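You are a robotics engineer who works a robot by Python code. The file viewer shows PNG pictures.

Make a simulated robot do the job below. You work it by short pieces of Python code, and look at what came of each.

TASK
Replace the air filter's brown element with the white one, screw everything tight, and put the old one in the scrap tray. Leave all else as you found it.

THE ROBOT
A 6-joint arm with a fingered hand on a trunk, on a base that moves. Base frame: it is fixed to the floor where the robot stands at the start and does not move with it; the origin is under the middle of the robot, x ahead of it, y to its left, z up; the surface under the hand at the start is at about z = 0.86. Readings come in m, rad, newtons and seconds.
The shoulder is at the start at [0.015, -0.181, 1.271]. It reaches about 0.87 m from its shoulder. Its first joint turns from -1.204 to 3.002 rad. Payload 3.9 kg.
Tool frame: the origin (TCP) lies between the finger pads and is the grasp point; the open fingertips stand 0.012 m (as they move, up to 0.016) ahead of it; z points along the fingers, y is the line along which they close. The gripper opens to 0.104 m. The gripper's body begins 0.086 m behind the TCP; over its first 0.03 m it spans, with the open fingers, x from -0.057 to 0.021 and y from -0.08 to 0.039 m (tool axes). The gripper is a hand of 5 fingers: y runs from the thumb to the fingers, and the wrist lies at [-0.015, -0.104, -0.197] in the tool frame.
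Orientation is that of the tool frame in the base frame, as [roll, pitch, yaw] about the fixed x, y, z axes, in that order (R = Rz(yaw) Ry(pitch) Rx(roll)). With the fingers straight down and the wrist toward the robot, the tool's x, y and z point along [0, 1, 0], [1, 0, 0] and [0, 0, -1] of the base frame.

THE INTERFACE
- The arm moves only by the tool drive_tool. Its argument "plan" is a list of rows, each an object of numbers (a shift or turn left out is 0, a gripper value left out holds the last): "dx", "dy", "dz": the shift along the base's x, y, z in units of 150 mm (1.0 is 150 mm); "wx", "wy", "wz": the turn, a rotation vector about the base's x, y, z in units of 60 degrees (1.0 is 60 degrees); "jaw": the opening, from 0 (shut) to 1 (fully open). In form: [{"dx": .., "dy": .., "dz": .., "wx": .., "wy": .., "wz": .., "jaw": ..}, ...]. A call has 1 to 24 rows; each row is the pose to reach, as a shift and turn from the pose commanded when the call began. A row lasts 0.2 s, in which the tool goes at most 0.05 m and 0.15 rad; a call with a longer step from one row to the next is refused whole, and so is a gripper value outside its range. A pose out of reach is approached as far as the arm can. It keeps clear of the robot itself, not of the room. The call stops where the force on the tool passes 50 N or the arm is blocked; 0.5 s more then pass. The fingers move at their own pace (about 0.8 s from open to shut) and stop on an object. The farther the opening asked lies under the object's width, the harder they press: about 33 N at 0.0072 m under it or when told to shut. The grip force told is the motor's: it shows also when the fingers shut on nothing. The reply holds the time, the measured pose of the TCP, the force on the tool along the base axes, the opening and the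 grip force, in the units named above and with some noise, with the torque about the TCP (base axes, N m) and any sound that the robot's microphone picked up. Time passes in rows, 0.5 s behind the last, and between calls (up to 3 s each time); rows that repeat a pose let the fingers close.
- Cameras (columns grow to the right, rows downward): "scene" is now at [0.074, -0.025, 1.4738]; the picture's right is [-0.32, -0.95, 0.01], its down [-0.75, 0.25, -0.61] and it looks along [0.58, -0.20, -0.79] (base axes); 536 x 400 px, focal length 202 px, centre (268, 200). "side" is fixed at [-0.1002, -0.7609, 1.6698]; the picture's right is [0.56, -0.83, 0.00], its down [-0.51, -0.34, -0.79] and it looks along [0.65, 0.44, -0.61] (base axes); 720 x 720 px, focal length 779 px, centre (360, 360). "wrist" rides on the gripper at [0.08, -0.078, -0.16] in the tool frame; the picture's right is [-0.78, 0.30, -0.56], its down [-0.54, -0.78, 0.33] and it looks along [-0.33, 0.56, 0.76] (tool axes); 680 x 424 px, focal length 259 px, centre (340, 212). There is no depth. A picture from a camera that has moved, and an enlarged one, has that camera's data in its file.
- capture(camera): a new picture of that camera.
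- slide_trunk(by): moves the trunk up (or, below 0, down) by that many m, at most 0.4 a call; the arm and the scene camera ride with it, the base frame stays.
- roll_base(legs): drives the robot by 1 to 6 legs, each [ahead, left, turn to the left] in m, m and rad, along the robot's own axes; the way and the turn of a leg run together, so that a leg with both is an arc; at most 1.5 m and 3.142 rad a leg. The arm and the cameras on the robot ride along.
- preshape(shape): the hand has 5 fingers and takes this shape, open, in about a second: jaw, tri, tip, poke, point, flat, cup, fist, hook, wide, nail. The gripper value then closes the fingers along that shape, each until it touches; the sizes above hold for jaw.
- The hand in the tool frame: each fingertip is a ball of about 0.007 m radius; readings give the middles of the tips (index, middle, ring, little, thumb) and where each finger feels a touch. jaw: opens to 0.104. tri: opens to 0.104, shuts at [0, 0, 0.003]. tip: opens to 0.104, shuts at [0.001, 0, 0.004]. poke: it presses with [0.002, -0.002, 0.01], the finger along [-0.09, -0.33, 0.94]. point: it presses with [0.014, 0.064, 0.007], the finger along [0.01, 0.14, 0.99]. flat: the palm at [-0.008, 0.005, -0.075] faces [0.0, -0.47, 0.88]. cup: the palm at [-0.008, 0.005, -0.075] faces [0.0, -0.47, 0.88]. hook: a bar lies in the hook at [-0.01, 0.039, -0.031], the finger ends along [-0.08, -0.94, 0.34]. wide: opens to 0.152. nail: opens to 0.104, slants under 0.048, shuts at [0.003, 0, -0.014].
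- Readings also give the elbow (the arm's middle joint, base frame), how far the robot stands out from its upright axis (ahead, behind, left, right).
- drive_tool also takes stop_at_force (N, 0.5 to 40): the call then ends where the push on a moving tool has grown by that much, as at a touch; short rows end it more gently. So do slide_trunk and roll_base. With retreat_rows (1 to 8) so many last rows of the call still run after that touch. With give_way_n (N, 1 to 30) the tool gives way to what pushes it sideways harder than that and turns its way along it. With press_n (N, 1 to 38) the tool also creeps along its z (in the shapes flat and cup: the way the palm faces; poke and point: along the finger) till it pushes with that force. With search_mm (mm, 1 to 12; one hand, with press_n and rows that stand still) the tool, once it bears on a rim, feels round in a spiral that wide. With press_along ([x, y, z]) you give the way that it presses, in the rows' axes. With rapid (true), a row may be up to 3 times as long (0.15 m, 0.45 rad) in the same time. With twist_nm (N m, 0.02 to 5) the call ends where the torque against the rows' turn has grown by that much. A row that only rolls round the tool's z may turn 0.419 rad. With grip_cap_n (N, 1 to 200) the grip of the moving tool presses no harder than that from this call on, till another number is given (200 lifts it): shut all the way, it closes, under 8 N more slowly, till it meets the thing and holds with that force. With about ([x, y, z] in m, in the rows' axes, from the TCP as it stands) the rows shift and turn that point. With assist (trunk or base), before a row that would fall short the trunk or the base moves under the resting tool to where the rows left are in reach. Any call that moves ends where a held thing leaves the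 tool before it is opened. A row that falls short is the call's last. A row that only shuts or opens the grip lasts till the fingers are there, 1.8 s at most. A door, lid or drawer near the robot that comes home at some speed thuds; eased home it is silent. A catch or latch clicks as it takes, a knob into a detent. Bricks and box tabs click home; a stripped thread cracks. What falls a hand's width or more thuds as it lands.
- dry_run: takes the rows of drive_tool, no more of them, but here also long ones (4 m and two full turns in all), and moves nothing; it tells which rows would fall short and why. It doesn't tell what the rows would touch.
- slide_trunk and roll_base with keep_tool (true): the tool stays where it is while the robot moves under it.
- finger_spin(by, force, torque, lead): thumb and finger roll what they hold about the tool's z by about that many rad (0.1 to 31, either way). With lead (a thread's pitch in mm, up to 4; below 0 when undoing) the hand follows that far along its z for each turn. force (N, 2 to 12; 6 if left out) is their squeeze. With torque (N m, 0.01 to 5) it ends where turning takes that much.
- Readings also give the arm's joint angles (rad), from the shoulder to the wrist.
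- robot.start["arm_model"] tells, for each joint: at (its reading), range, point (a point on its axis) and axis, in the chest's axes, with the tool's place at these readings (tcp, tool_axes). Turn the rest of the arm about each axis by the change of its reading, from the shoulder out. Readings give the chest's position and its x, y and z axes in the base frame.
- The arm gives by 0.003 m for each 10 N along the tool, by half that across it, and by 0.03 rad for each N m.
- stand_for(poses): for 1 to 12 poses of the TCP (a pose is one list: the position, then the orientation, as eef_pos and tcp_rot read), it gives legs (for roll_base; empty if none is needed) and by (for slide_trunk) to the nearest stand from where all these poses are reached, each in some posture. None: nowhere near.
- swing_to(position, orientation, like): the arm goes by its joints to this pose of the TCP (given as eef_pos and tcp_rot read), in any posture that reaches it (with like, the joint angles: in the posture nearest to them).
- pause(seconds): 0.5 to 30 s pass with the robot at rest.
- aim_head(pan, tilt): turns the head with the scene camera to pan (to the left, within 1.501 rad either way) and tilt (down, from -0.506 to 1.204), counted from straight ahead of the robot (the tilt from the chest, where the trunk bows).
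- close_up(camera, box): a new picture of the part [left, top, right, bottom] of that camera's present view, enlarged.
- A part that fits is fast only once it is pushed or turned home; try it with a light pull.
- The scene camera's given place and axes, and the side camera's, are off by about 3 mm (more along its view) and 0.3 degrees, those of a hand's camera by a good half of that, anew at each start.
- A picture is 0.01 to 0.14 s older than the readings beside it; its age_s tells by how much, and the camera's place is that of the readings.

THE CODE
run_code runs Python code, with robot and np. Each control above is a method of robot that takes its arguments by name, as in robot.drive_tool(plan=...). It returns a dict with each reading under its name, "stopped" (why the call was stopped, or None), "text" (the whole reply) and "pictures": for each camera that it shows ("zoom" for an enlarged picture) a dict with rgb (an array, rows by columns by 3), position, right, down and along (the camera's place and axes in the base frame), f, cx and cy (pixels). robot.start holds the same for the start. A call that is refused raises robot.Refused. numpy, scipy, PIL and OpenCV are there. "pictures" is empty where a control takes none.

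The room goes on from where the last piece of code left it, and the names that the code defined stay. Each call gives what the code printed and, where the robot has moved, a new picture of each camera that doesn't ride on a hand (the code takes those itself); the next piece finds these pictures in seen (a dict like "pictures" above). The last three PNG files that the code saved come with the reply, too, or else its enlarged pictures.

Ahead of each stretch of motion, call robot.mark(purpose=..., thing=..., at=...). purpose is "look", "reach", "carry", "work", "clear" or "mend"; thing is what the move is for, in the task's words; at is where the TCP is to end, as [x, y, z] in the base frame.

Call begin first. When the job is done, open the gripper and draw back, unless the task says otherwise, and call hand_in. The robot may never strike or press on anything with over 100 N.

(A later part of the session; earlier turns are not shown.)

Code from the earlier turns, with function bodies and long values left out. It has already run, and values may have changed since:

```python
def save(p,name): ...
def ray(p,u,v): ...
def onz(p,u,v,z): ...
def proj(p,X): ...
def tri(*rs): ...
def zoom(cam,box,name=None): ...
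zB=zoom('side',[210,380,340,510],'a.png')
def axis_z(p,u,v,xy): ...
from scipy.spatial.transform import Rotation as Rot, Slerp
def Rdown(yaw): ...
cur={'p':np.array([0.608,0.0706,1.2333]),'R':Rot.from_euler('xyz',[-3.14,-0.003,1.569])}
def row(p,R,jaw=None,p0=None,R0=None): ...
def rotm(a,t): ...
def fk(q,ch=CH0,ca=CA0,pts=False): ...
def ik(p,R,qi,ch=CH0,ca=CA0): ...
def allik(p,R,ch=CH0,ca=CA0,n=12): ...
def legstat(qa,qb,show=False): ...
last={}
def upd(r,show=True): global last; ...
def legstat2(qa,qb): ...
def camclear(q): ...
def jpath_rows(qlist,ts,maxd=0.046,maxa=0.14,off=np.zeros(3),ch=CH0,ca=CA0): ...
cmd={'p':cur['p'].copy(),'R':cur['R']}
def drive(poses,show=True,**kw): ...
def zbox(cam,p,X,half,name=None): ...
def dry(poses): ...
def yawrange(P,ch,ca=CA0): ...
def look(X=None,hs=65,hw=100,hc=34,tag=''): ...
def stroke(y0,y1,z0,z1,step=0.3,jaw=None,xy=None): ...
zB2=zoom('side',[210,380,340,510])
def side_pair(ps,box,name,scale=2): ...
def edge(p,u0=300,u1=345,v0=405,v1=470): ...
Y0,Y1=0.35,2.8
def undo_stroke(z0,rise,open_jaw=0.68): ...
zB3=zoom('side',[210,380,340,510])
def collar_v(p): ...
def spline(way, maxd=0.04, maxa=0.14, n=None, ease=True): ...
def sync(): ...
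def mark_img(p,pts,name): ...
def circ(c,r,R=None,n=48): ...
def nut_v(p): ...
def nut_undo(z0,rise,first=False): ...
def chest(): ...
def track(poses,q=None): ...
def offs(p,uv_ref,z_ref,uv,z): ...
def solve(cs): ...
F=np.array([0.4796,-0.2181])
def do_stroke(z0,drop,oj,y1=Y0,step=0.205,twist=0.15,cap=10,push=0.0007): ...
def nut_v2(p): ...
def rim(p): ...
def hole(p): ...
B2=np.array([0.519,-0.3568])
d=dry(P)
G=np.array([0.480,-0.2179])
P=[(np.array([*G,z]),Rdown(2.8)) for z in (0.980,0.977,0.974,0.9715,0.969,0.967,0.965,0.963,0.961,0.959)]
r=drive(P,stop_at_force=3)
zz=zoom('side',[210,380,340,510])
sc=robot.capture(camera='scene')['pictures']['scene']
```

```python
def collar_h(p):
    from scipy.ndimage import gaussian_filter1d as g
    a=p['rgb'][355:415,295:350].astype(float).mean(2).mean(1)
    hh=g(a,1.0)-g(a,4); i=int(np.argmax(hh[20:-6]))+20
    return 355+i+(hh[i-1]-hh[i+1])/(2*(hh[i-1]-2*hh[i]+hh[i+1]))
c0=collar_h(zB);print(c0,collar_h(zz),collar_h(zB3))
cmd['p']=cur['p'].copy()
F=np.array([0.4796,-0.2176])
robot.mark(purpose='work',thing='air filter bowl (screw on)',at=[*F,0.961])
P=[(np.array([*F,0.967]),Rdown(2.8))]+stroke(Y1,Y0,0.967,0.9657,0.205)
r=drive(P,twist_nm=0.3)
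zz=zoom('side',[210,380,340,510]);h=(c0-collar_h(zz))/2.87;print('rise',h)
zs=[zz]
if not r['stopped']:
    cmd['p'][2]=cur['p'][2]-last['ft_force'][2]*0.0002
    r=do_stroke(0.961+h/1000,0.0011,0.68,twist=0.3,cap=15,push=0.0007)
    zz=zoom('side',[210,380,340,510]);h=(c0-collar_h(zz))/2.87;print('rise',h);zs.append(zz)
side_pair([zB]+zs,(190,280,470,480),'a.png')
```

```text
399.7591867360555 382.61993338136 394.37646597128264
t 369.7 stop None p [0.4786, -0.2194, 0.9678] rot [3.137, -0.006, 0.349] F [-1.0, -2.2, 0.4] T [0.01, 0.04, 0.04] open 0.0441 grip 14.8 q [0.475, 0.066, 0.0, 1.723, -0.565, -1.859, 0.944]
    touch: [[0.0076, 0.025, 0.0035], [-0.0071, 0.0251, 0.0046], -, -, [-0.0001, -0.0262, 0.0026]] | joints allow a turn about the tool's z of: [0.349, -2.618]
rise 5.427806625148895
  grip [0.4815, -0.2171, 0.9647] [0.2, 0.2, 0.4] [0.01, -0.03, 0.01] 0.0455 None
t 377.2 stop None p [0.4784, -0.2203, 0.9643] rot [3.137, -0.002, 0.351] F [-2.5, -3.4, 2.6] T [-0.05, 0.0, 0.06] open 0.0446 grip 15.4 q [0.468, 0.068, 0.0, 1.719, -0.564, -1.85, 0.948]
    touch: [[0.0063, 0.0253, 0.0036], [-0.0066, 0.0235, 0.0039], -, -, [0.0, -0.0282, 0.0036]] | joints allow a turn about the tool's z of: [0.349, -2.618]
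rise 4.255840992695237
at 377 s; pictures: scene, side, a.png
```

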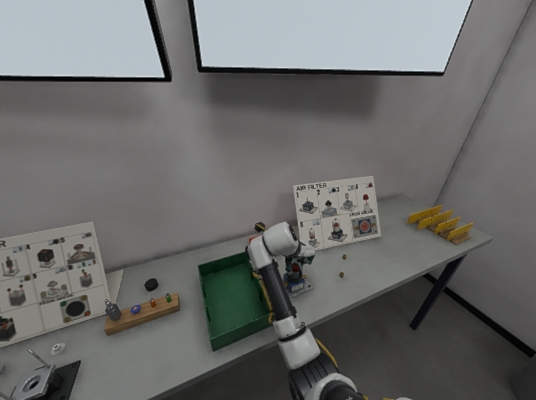

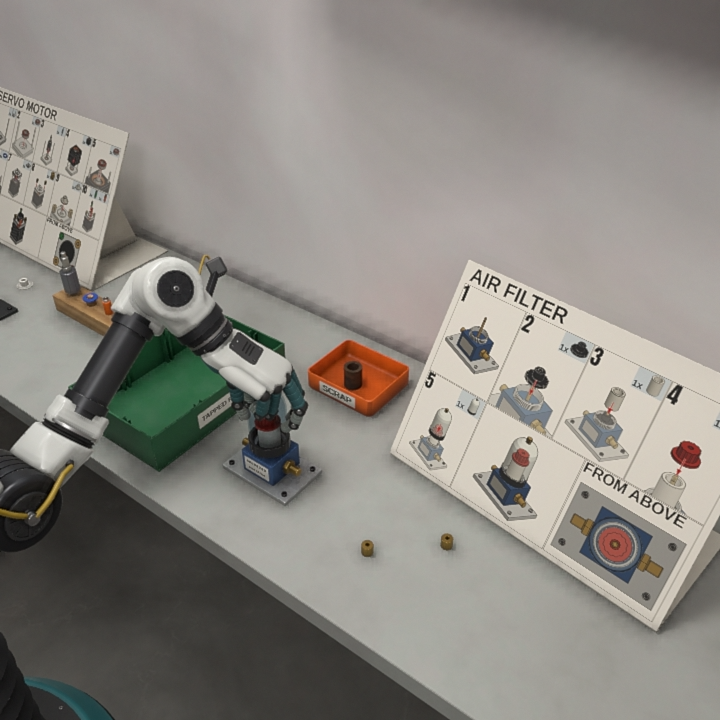

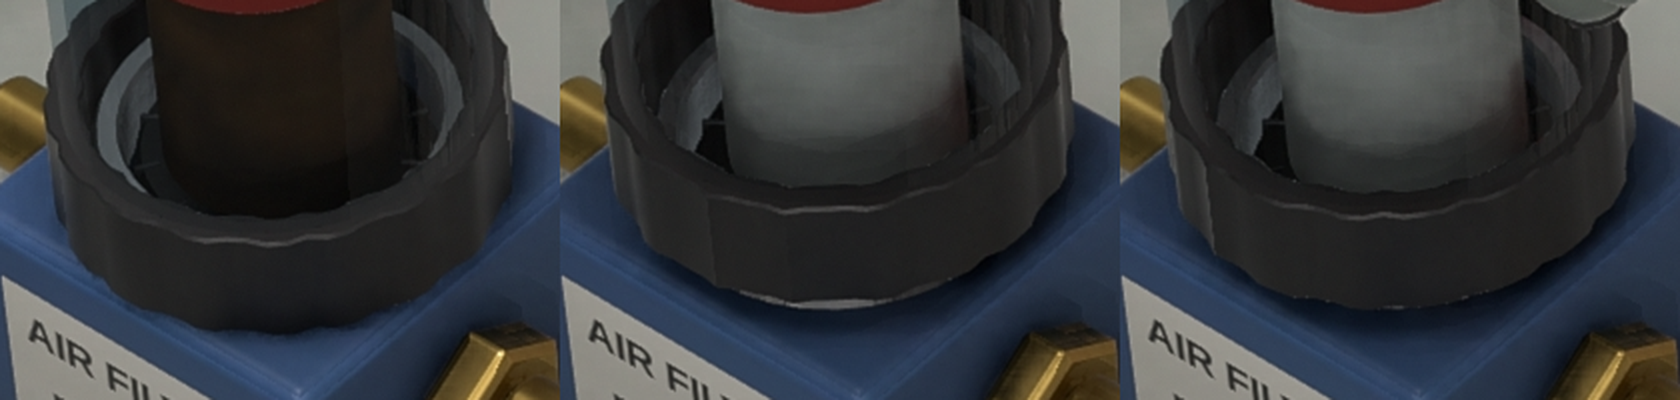

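```python
for k in range(5):
    cmd['p'][2]=cur['p'][2]-last['ft_force'][2]*0.0002
    r=do_stroke(0.961+h/1000,0.0009,0.68,twist=0.25,cap=15,push=0.0002)
    zz=zoom('side',[210,380,340,510]);h=(c0-collar_h(zz))/2.87;print('rise',h);zs.append(zz)
    if r['stopped']:break
side_pair([zB,zB2,zz],(190,280,470,480),'a.png')
```

```text
grip [0.4806, -0.218, 0.9635] [0.8, 1.0, -0.5] [-0.02, -0.01, -0.02] 0.0457 None
t 385.2 stop None p [0.4787, -0.2201, 0.9635] rot [3.137, -0.003, 0.352] F [-2.7, -2.9, -0.4] T [-0.01, 0.03, 0.06] open 0.0429 grip 15.1 q [0.464, 0.068, 0.0, 1.721, -0.562, -1.848, 0.949]
    touch: [[0.0075, 0.0244, 0.0044], [-0.0079, 0.0234, 0.0045], -, -, [-0.0003, -0.0292, 0.003]] | joints allow a turn about the tool's z of: [0.349, -2.618]
rise 3.587554935674684
  grip [0.4804, -0.2185, 0.9636] [-0.2, 0.1, -0.1] [0.0, 0.0, -0.03] 0.0469 None
t 393.2 stop None p [0.4787, -0.2195, 0.9629] rot [3.136, -0.004, 0.349] F [-5.2, -1.1, 0.2] T [-0.03, 0.02, 0.07] open 0.0444 grip 14.9 q [0.466, 0.068, 0.0, 1.719, -0.562, -1.848, 0.951]
    touch: [[0.0073, 0.0264, 0.0037], [-0.0085, 0.0236, 0.0044], -, -, [-0.0008, -0.0273, 0.0026]] | joints allow a turn about the tool's z of: [0.349, -2.618]
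rise 2.876292855207342
  grip [0.4806, -0.219, 0.9631] [0.1, 0.5, -0.6] [0.0, 0.0, 0.01] 0.0461 None
t 401.4 stop None p [0.4781, -0.2193, 0.9634] rot [3.137, -0.004, 0.352] F [-4.3, -1.6, -0.6] T [0.02, -0.02, 0.08] open 0.0436 grip 15.0 q [0.464, 0.068, 0.0, 1.721, -0.562, -1.847, 0.948]
    touch: [[0.0078, 0.0235, 0.0046], [-0.0085, 0.0232, 0.0035], -, -, [-0.0013, -0.0282, 0.0035]] | joints allow a turn about the tool's z of: [0.349, -2.618]
rise 1.8371830110066094
  grip [0.4818, -0.2181, 0.9615] [-0.2, 0.0, 0.2] [0.05, -0.01, -0.01] 0.046 None
t 410.1 stop None p [0.4787, -0.2202, 0.9616] rot [3.138, -0.003, 0.345] F [-3.7, -3.2, 0.7] T [-0.04, -0.02, 0.07] open 0.0441 grip 15.1 q [0.464, 0.068, 0.0, 1.716, -0.564, -1.848, 0.955]
    touch: [[0.0068, 0.023, 0.0049], [-0.0072, 0.0237, 0.0043], -, -, [-0.0015, -0.0286, 0.0036]] | joints allow a turn about the tool's z of: [0.349, -2.618]
rise 1.373267263801579
  grip [0.4805, -0.2172, 0.9615] [0.3, 0.3, -0.3] [-0.01, -0.01, 0.02] 0.0466 None
t 417.3 stop None p [0.4791, -0.22, 0.9605] rot [3.137, -0.003, 0.357] F [-3.1, -3.6, 0.7] T [-0.01, 0.03, 0.08] open 0.0441 grip 15.0 q [0.461, 0.068, 0.0, 1.721, -0.56, -1.841, 0.948]
    touch: [[0.0075, 0.0241, 0.0038], [-0.0076, 0.0231, 0.0043], -, -, [-0.0009, -0.0288, 0.003]] | joints allow a turn about the tool's z of: [0.349, -2.618]
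rise 0.39496274581595486
at 417 s; pictures: scene, side, a.png
```

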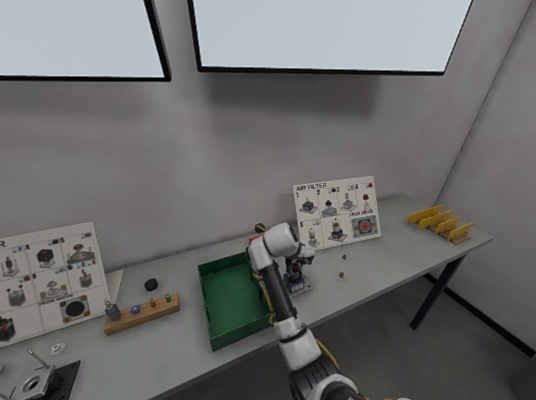

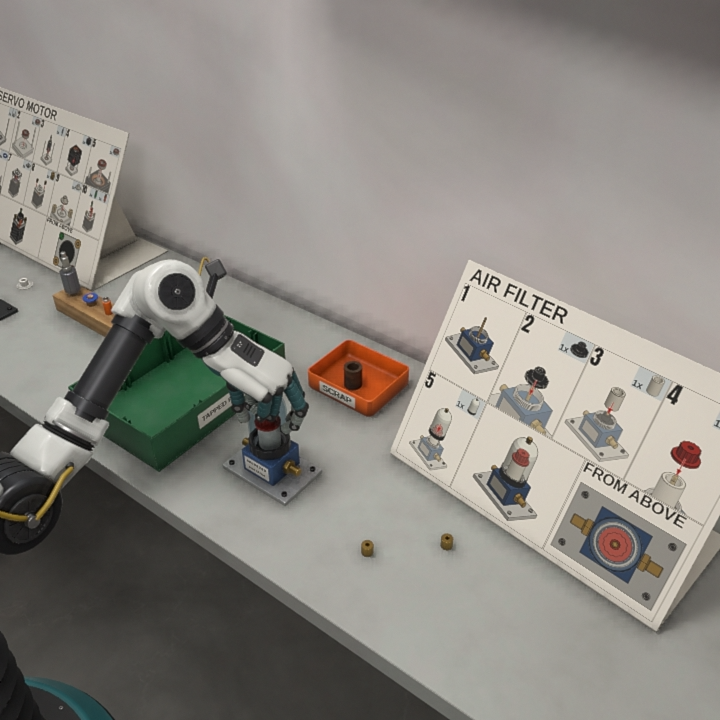

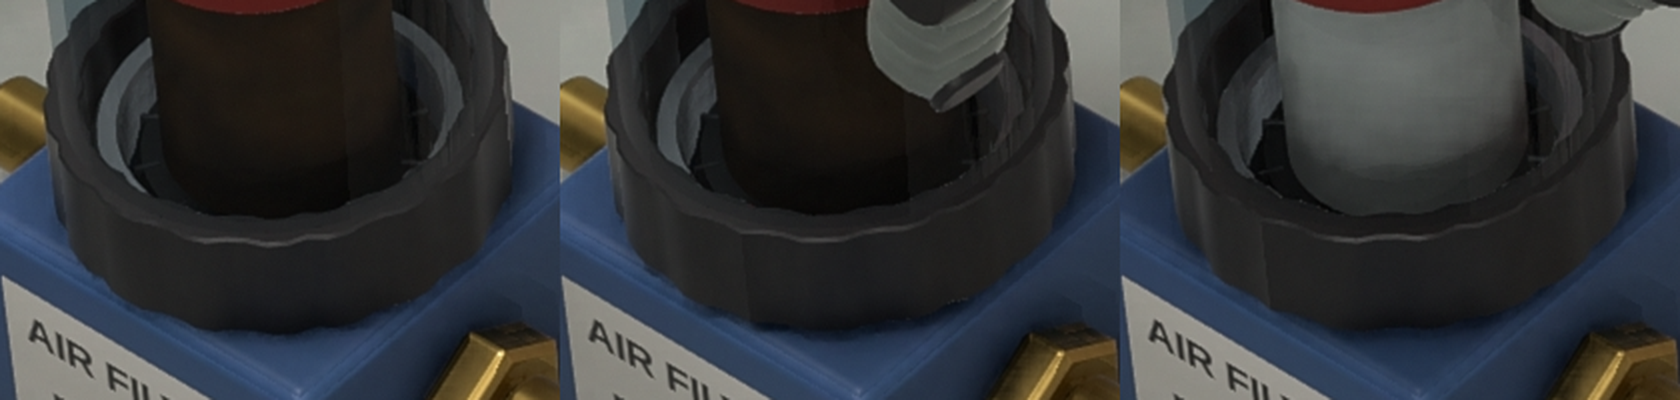

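```python
cmd['p'][2]=cur['p'][2]-last['ft_force'][2]*0.0002
r=do_stroke(0.961,0.0007,0.68,twist=0.4,cap=27,push=0.0,step=0.105)
print(r['fingertips'])
zz=zoom('side',[210,380,340,510]);h=(c0-collar_h(zz))/2.87;print('rise',h)
side_pair([zB,zz],(190,280,470,480),'a.png',3)
```

```text
grip [0.4809, -0.2191, 0.9626] [0.6, -1.5, 0.5] [-0.01, -0.01, -0.03] 0.0408 None
t 427.4 stop stopped in row 19: the torque grew by the amount asked; the commanded pose is now the measured one p [0.4785, -0.2199, 0.9604] rot [3.137, -0.005, 1.009] F [-1.1, -3.4, 0.3] T [0.02, 0.0, 0.44] open 0.0385 grip 27.2 q [0.326, 0.26, 0.0, 1.95, -0.075, -1.696, 0.52]
    touch: [[0.0087, 0.0235, 0.0033], [-0.0069, 0.0238, 0.0039], -, -, [-0.0003, -0.0276, 0.0033]] | joints allow a turn about the tool's z of: [1.047, -2.094] | stopped in row 19: the torque grew by the amount asked; the commanded pose is now the measured one
[[0.009, 0.0278, 0.004], [-0.0089, 0.0267, 0.0041], [-0.0258, -0.0041, -0.067], [-0.0367, -0.006, -0.0705], [-0.0008, -0.0317, 0.0033]]
rise -0.19065060291919136
at 427 s; pictures: scene, side, a.png
```

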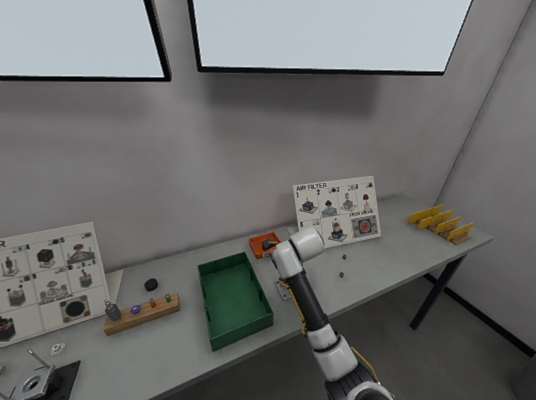

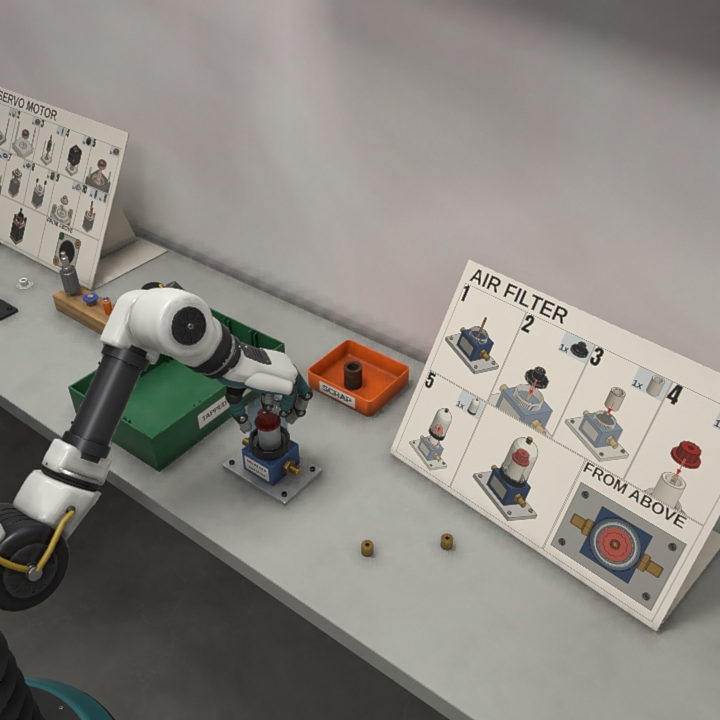

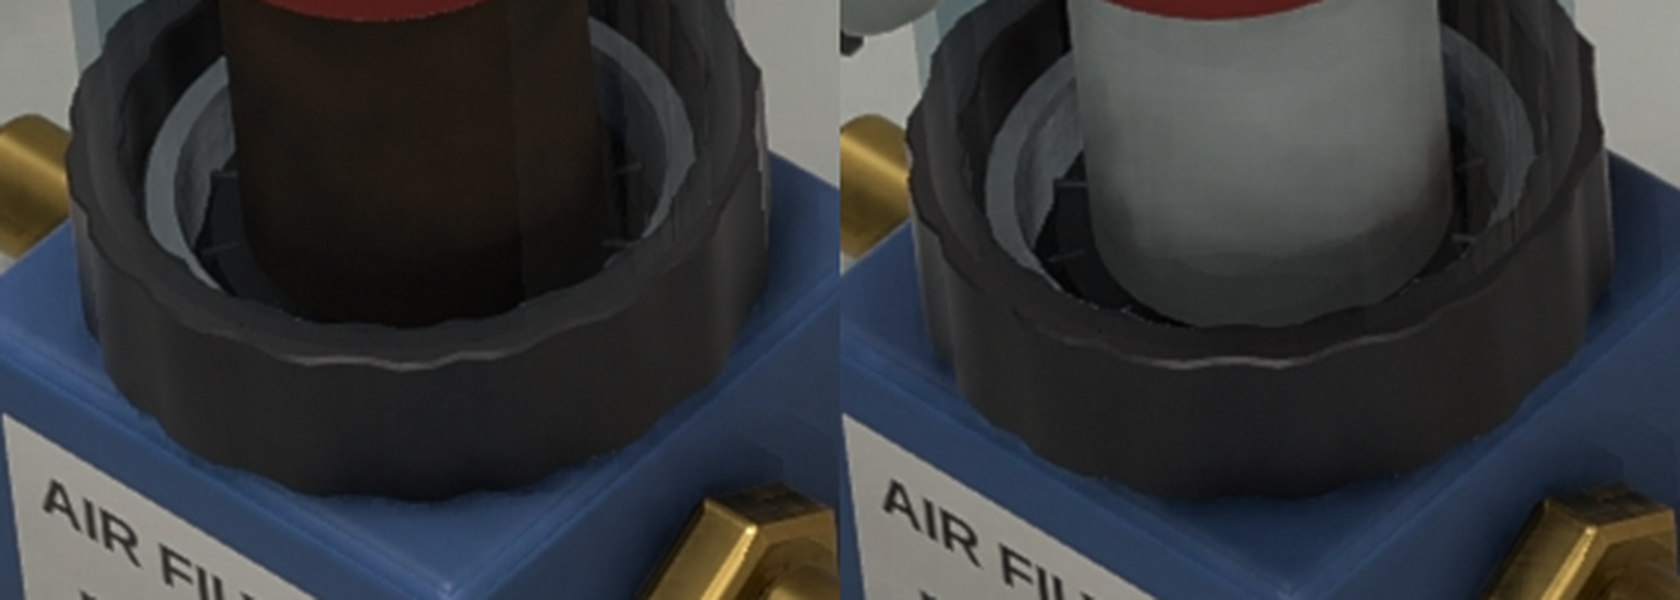

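```python
P=[(cmd['p'].copy(),Rot.from_rotvec([0,0,-a])*cmd['R']) for a in (0.025,0.05,0.075,0.1,0.125,0.15)]
r=drive(P,twist_nm=0.22);print(r['fingertips'])
zz2=zoom('side',[210,380,340,510]);h=(c0-collar_h(zz2))/2.87;print('rise',h)
side_pair([zB,zz2],(190,280,470,480),'a.png',3)
```

```text
t 428.6 stop stopped in row 4: the torque grew by the amount asked; the commanded pose is now the measured one p [0.4786, -0.2196, 0.9605] rot [3.138, -0.007, 0.964] F [-1.5, -2.6, 0.1] T [0.03, 0.02, 0.68] open 0.0376 grip 27.2 q [0.333, 0.243, 0.0, 1.941, -0.115, -1.705, 0.546]
    touch: [[0.009, 0.0242, 0.0038], [-0.007, 0.0239, 0.0043], -, -, [-0.0021, -0.0283, 0.0027]] | joints allow a turn about the tool's z of: [1.047, -2.094] | stopped in row 4: the torque grew by the amount asked; the commanded pose is now the measured one
[[0.009, 0.0278, 0.004], [-0.0092, 0.0284, 0.0043], [-0.0258, -0.0041, -0.067], [-0.0367, -0.006, -0.0705], [-0.001, -0.0316, 0.003]]
rise -0.1968634549264461
at 429 s; pictures: scene, side, a.png
```

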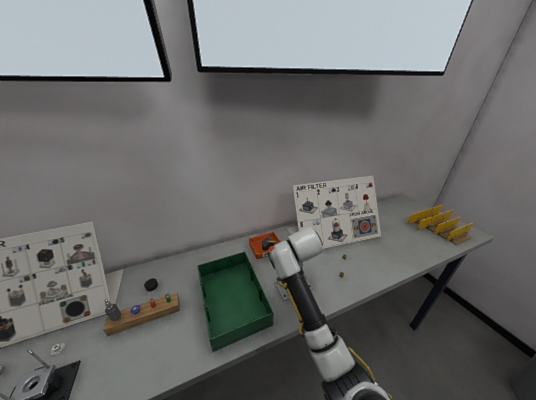

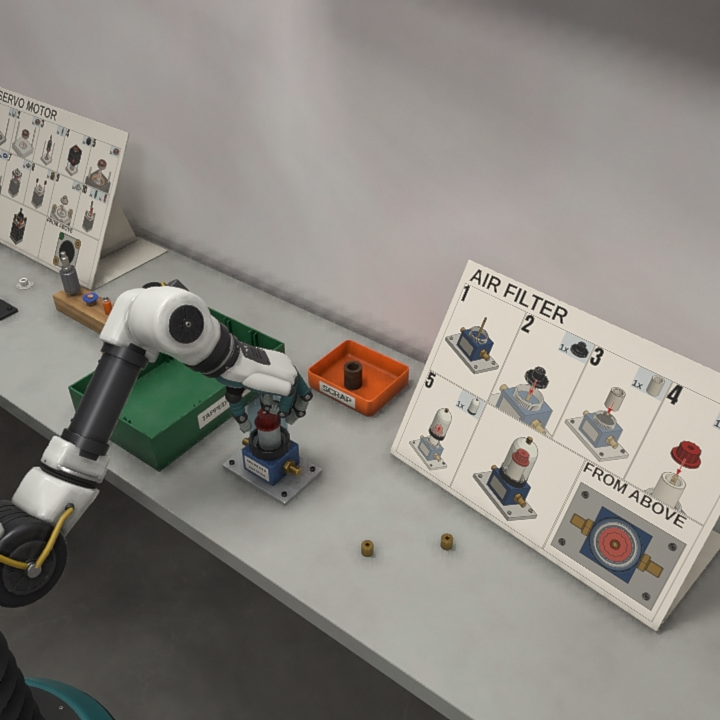

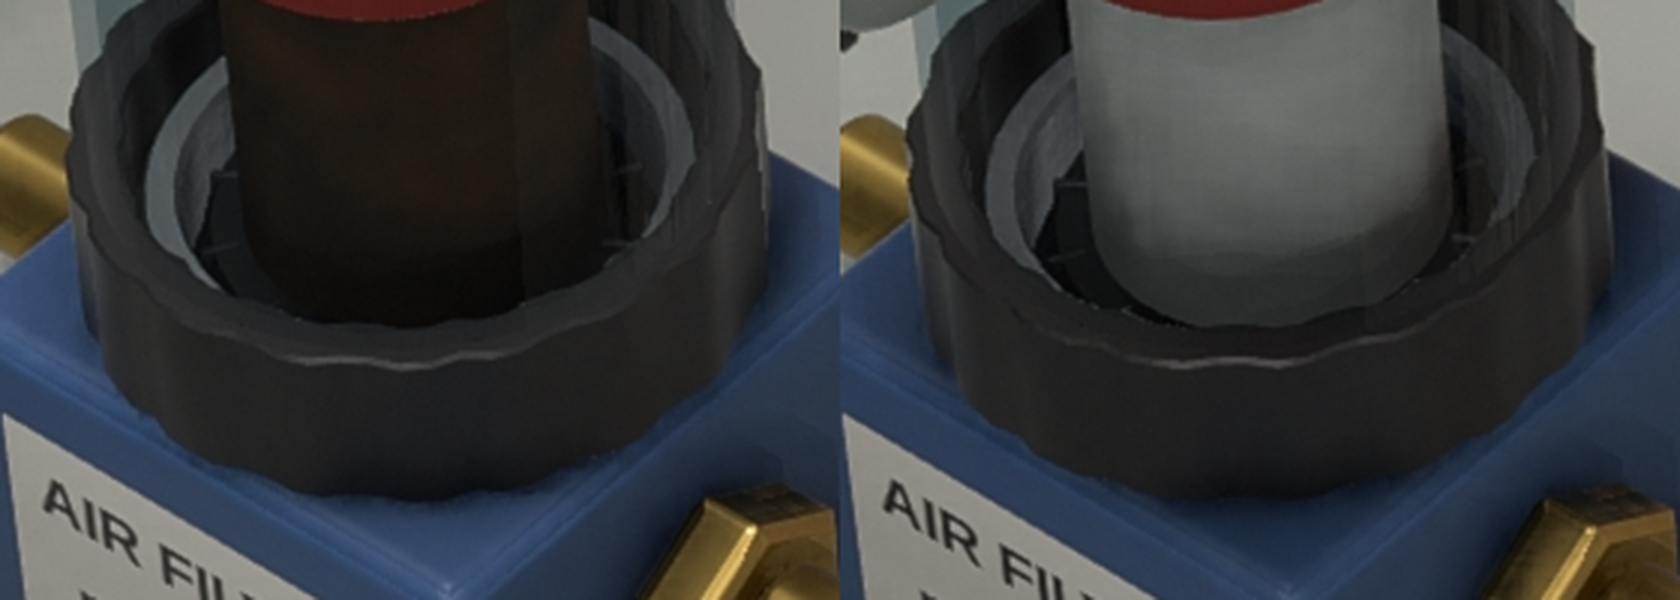

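```python
robot.mark(purpose='clear',thing='air filter',at=[0.51,-0.08,1.07])
y=cur['R'].as_euler('xyz')[2]
P=[(cmd['p'].copy(),cmd['R'],0.85)]
P+=spline([([*cmd['p'][:2],1.0],y+0.05,0.9),([0.482,-0.208,1.042],1.2,1.0),([0.50,-0.14,1.066],1.5,1.0),([0.52,-0.075,1.07],1.7,1.0)],maxd=0.035)
d=dry(P);print(len(P),d)
if d.startswith('every'):
    r=drive(P)
    zF=zoom('side',[210,380,340,510]);side_pair([zB,zF],(0,0,720,720),'a.png',1)
    zoom('side',[290,320,420,450],'b.png')
    zoom('scene',[0,230,160,400],'c.png')
```

```text
10 every row is in reach
t 431.9 stop None p [0.5214, -0.0749, 1.0705] rot [3.139, -0.002, 1.686] F [-0.5, -0.2, 0.4] T [0.02, 0.02, 0.03] open 0.101 grip 0.0 q [0.672, -0.058, 0.0, 1.958, 0.017, -1.965, -0.087]
    joints allow a turn about the tool's z of: [0.524, -0.698]
at 432 s; pictures: scene, side, a.png, b.png, c.png
```

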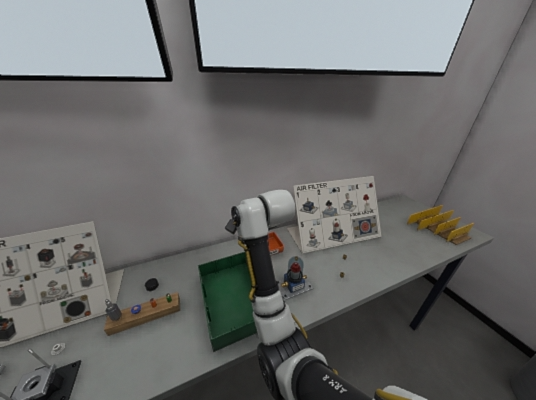

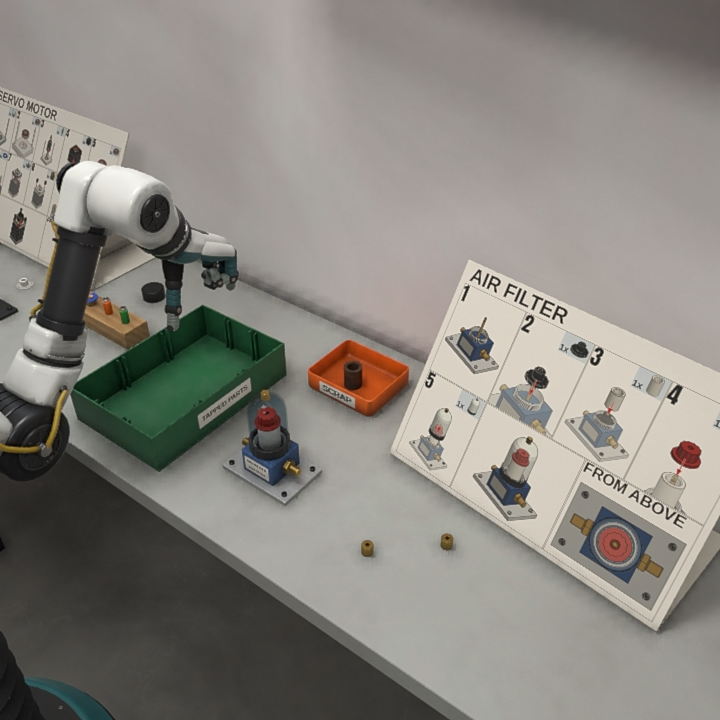

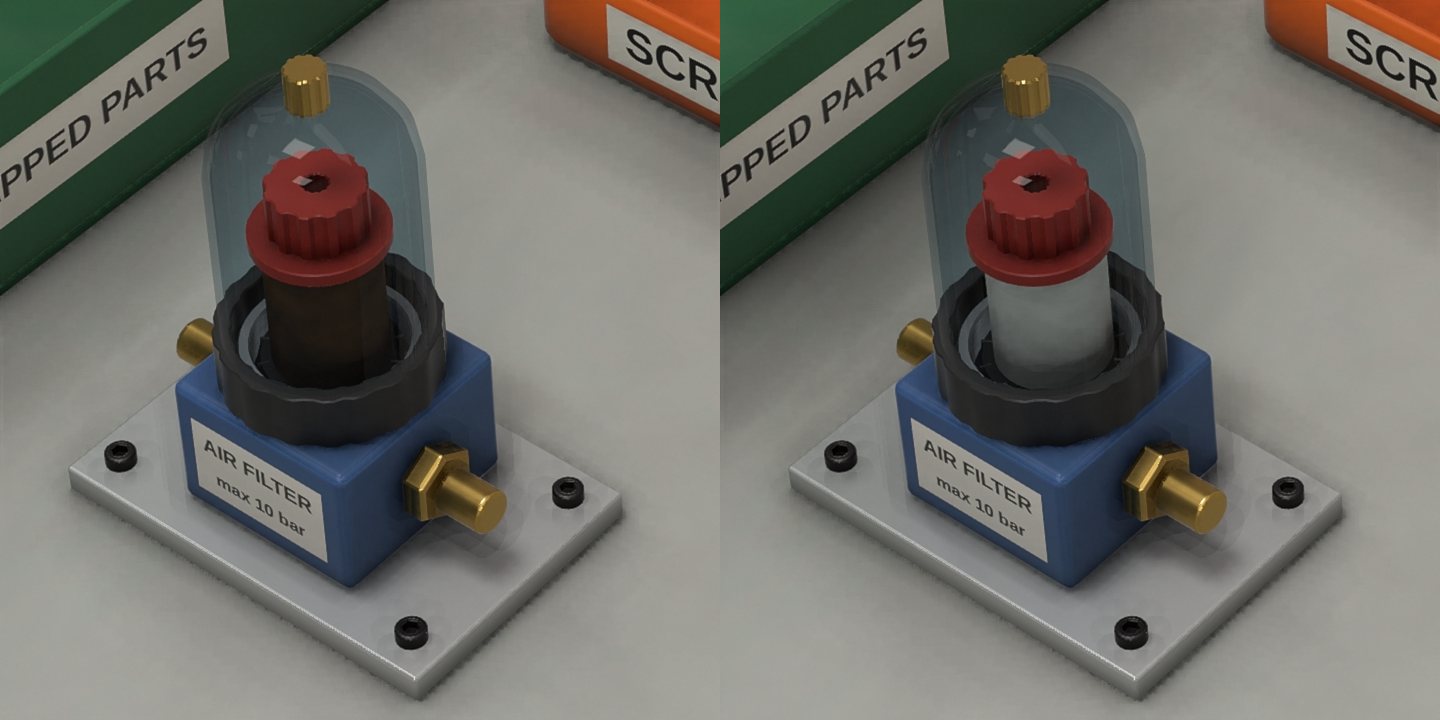

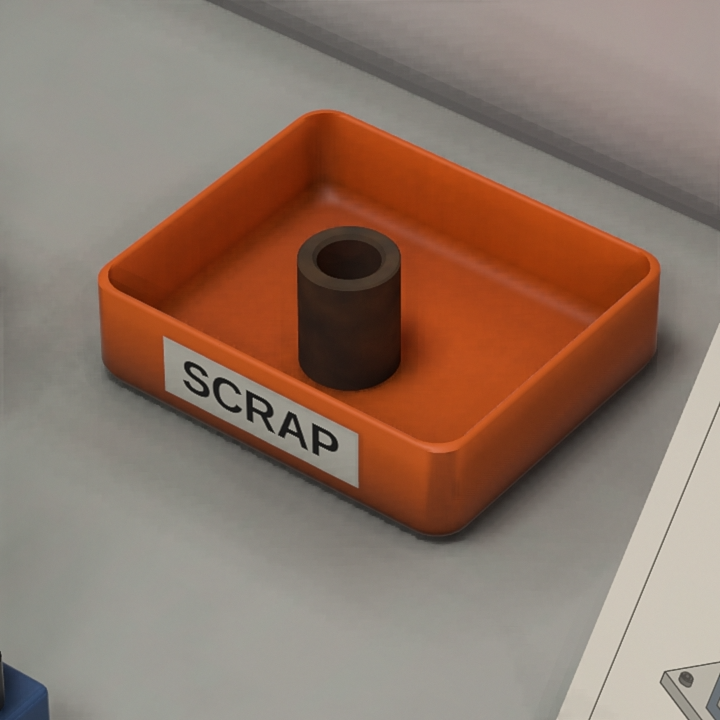

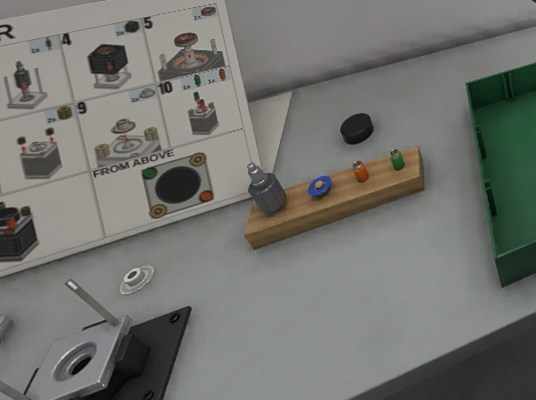

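Request:
hand_in()

```text
Handed in.
```

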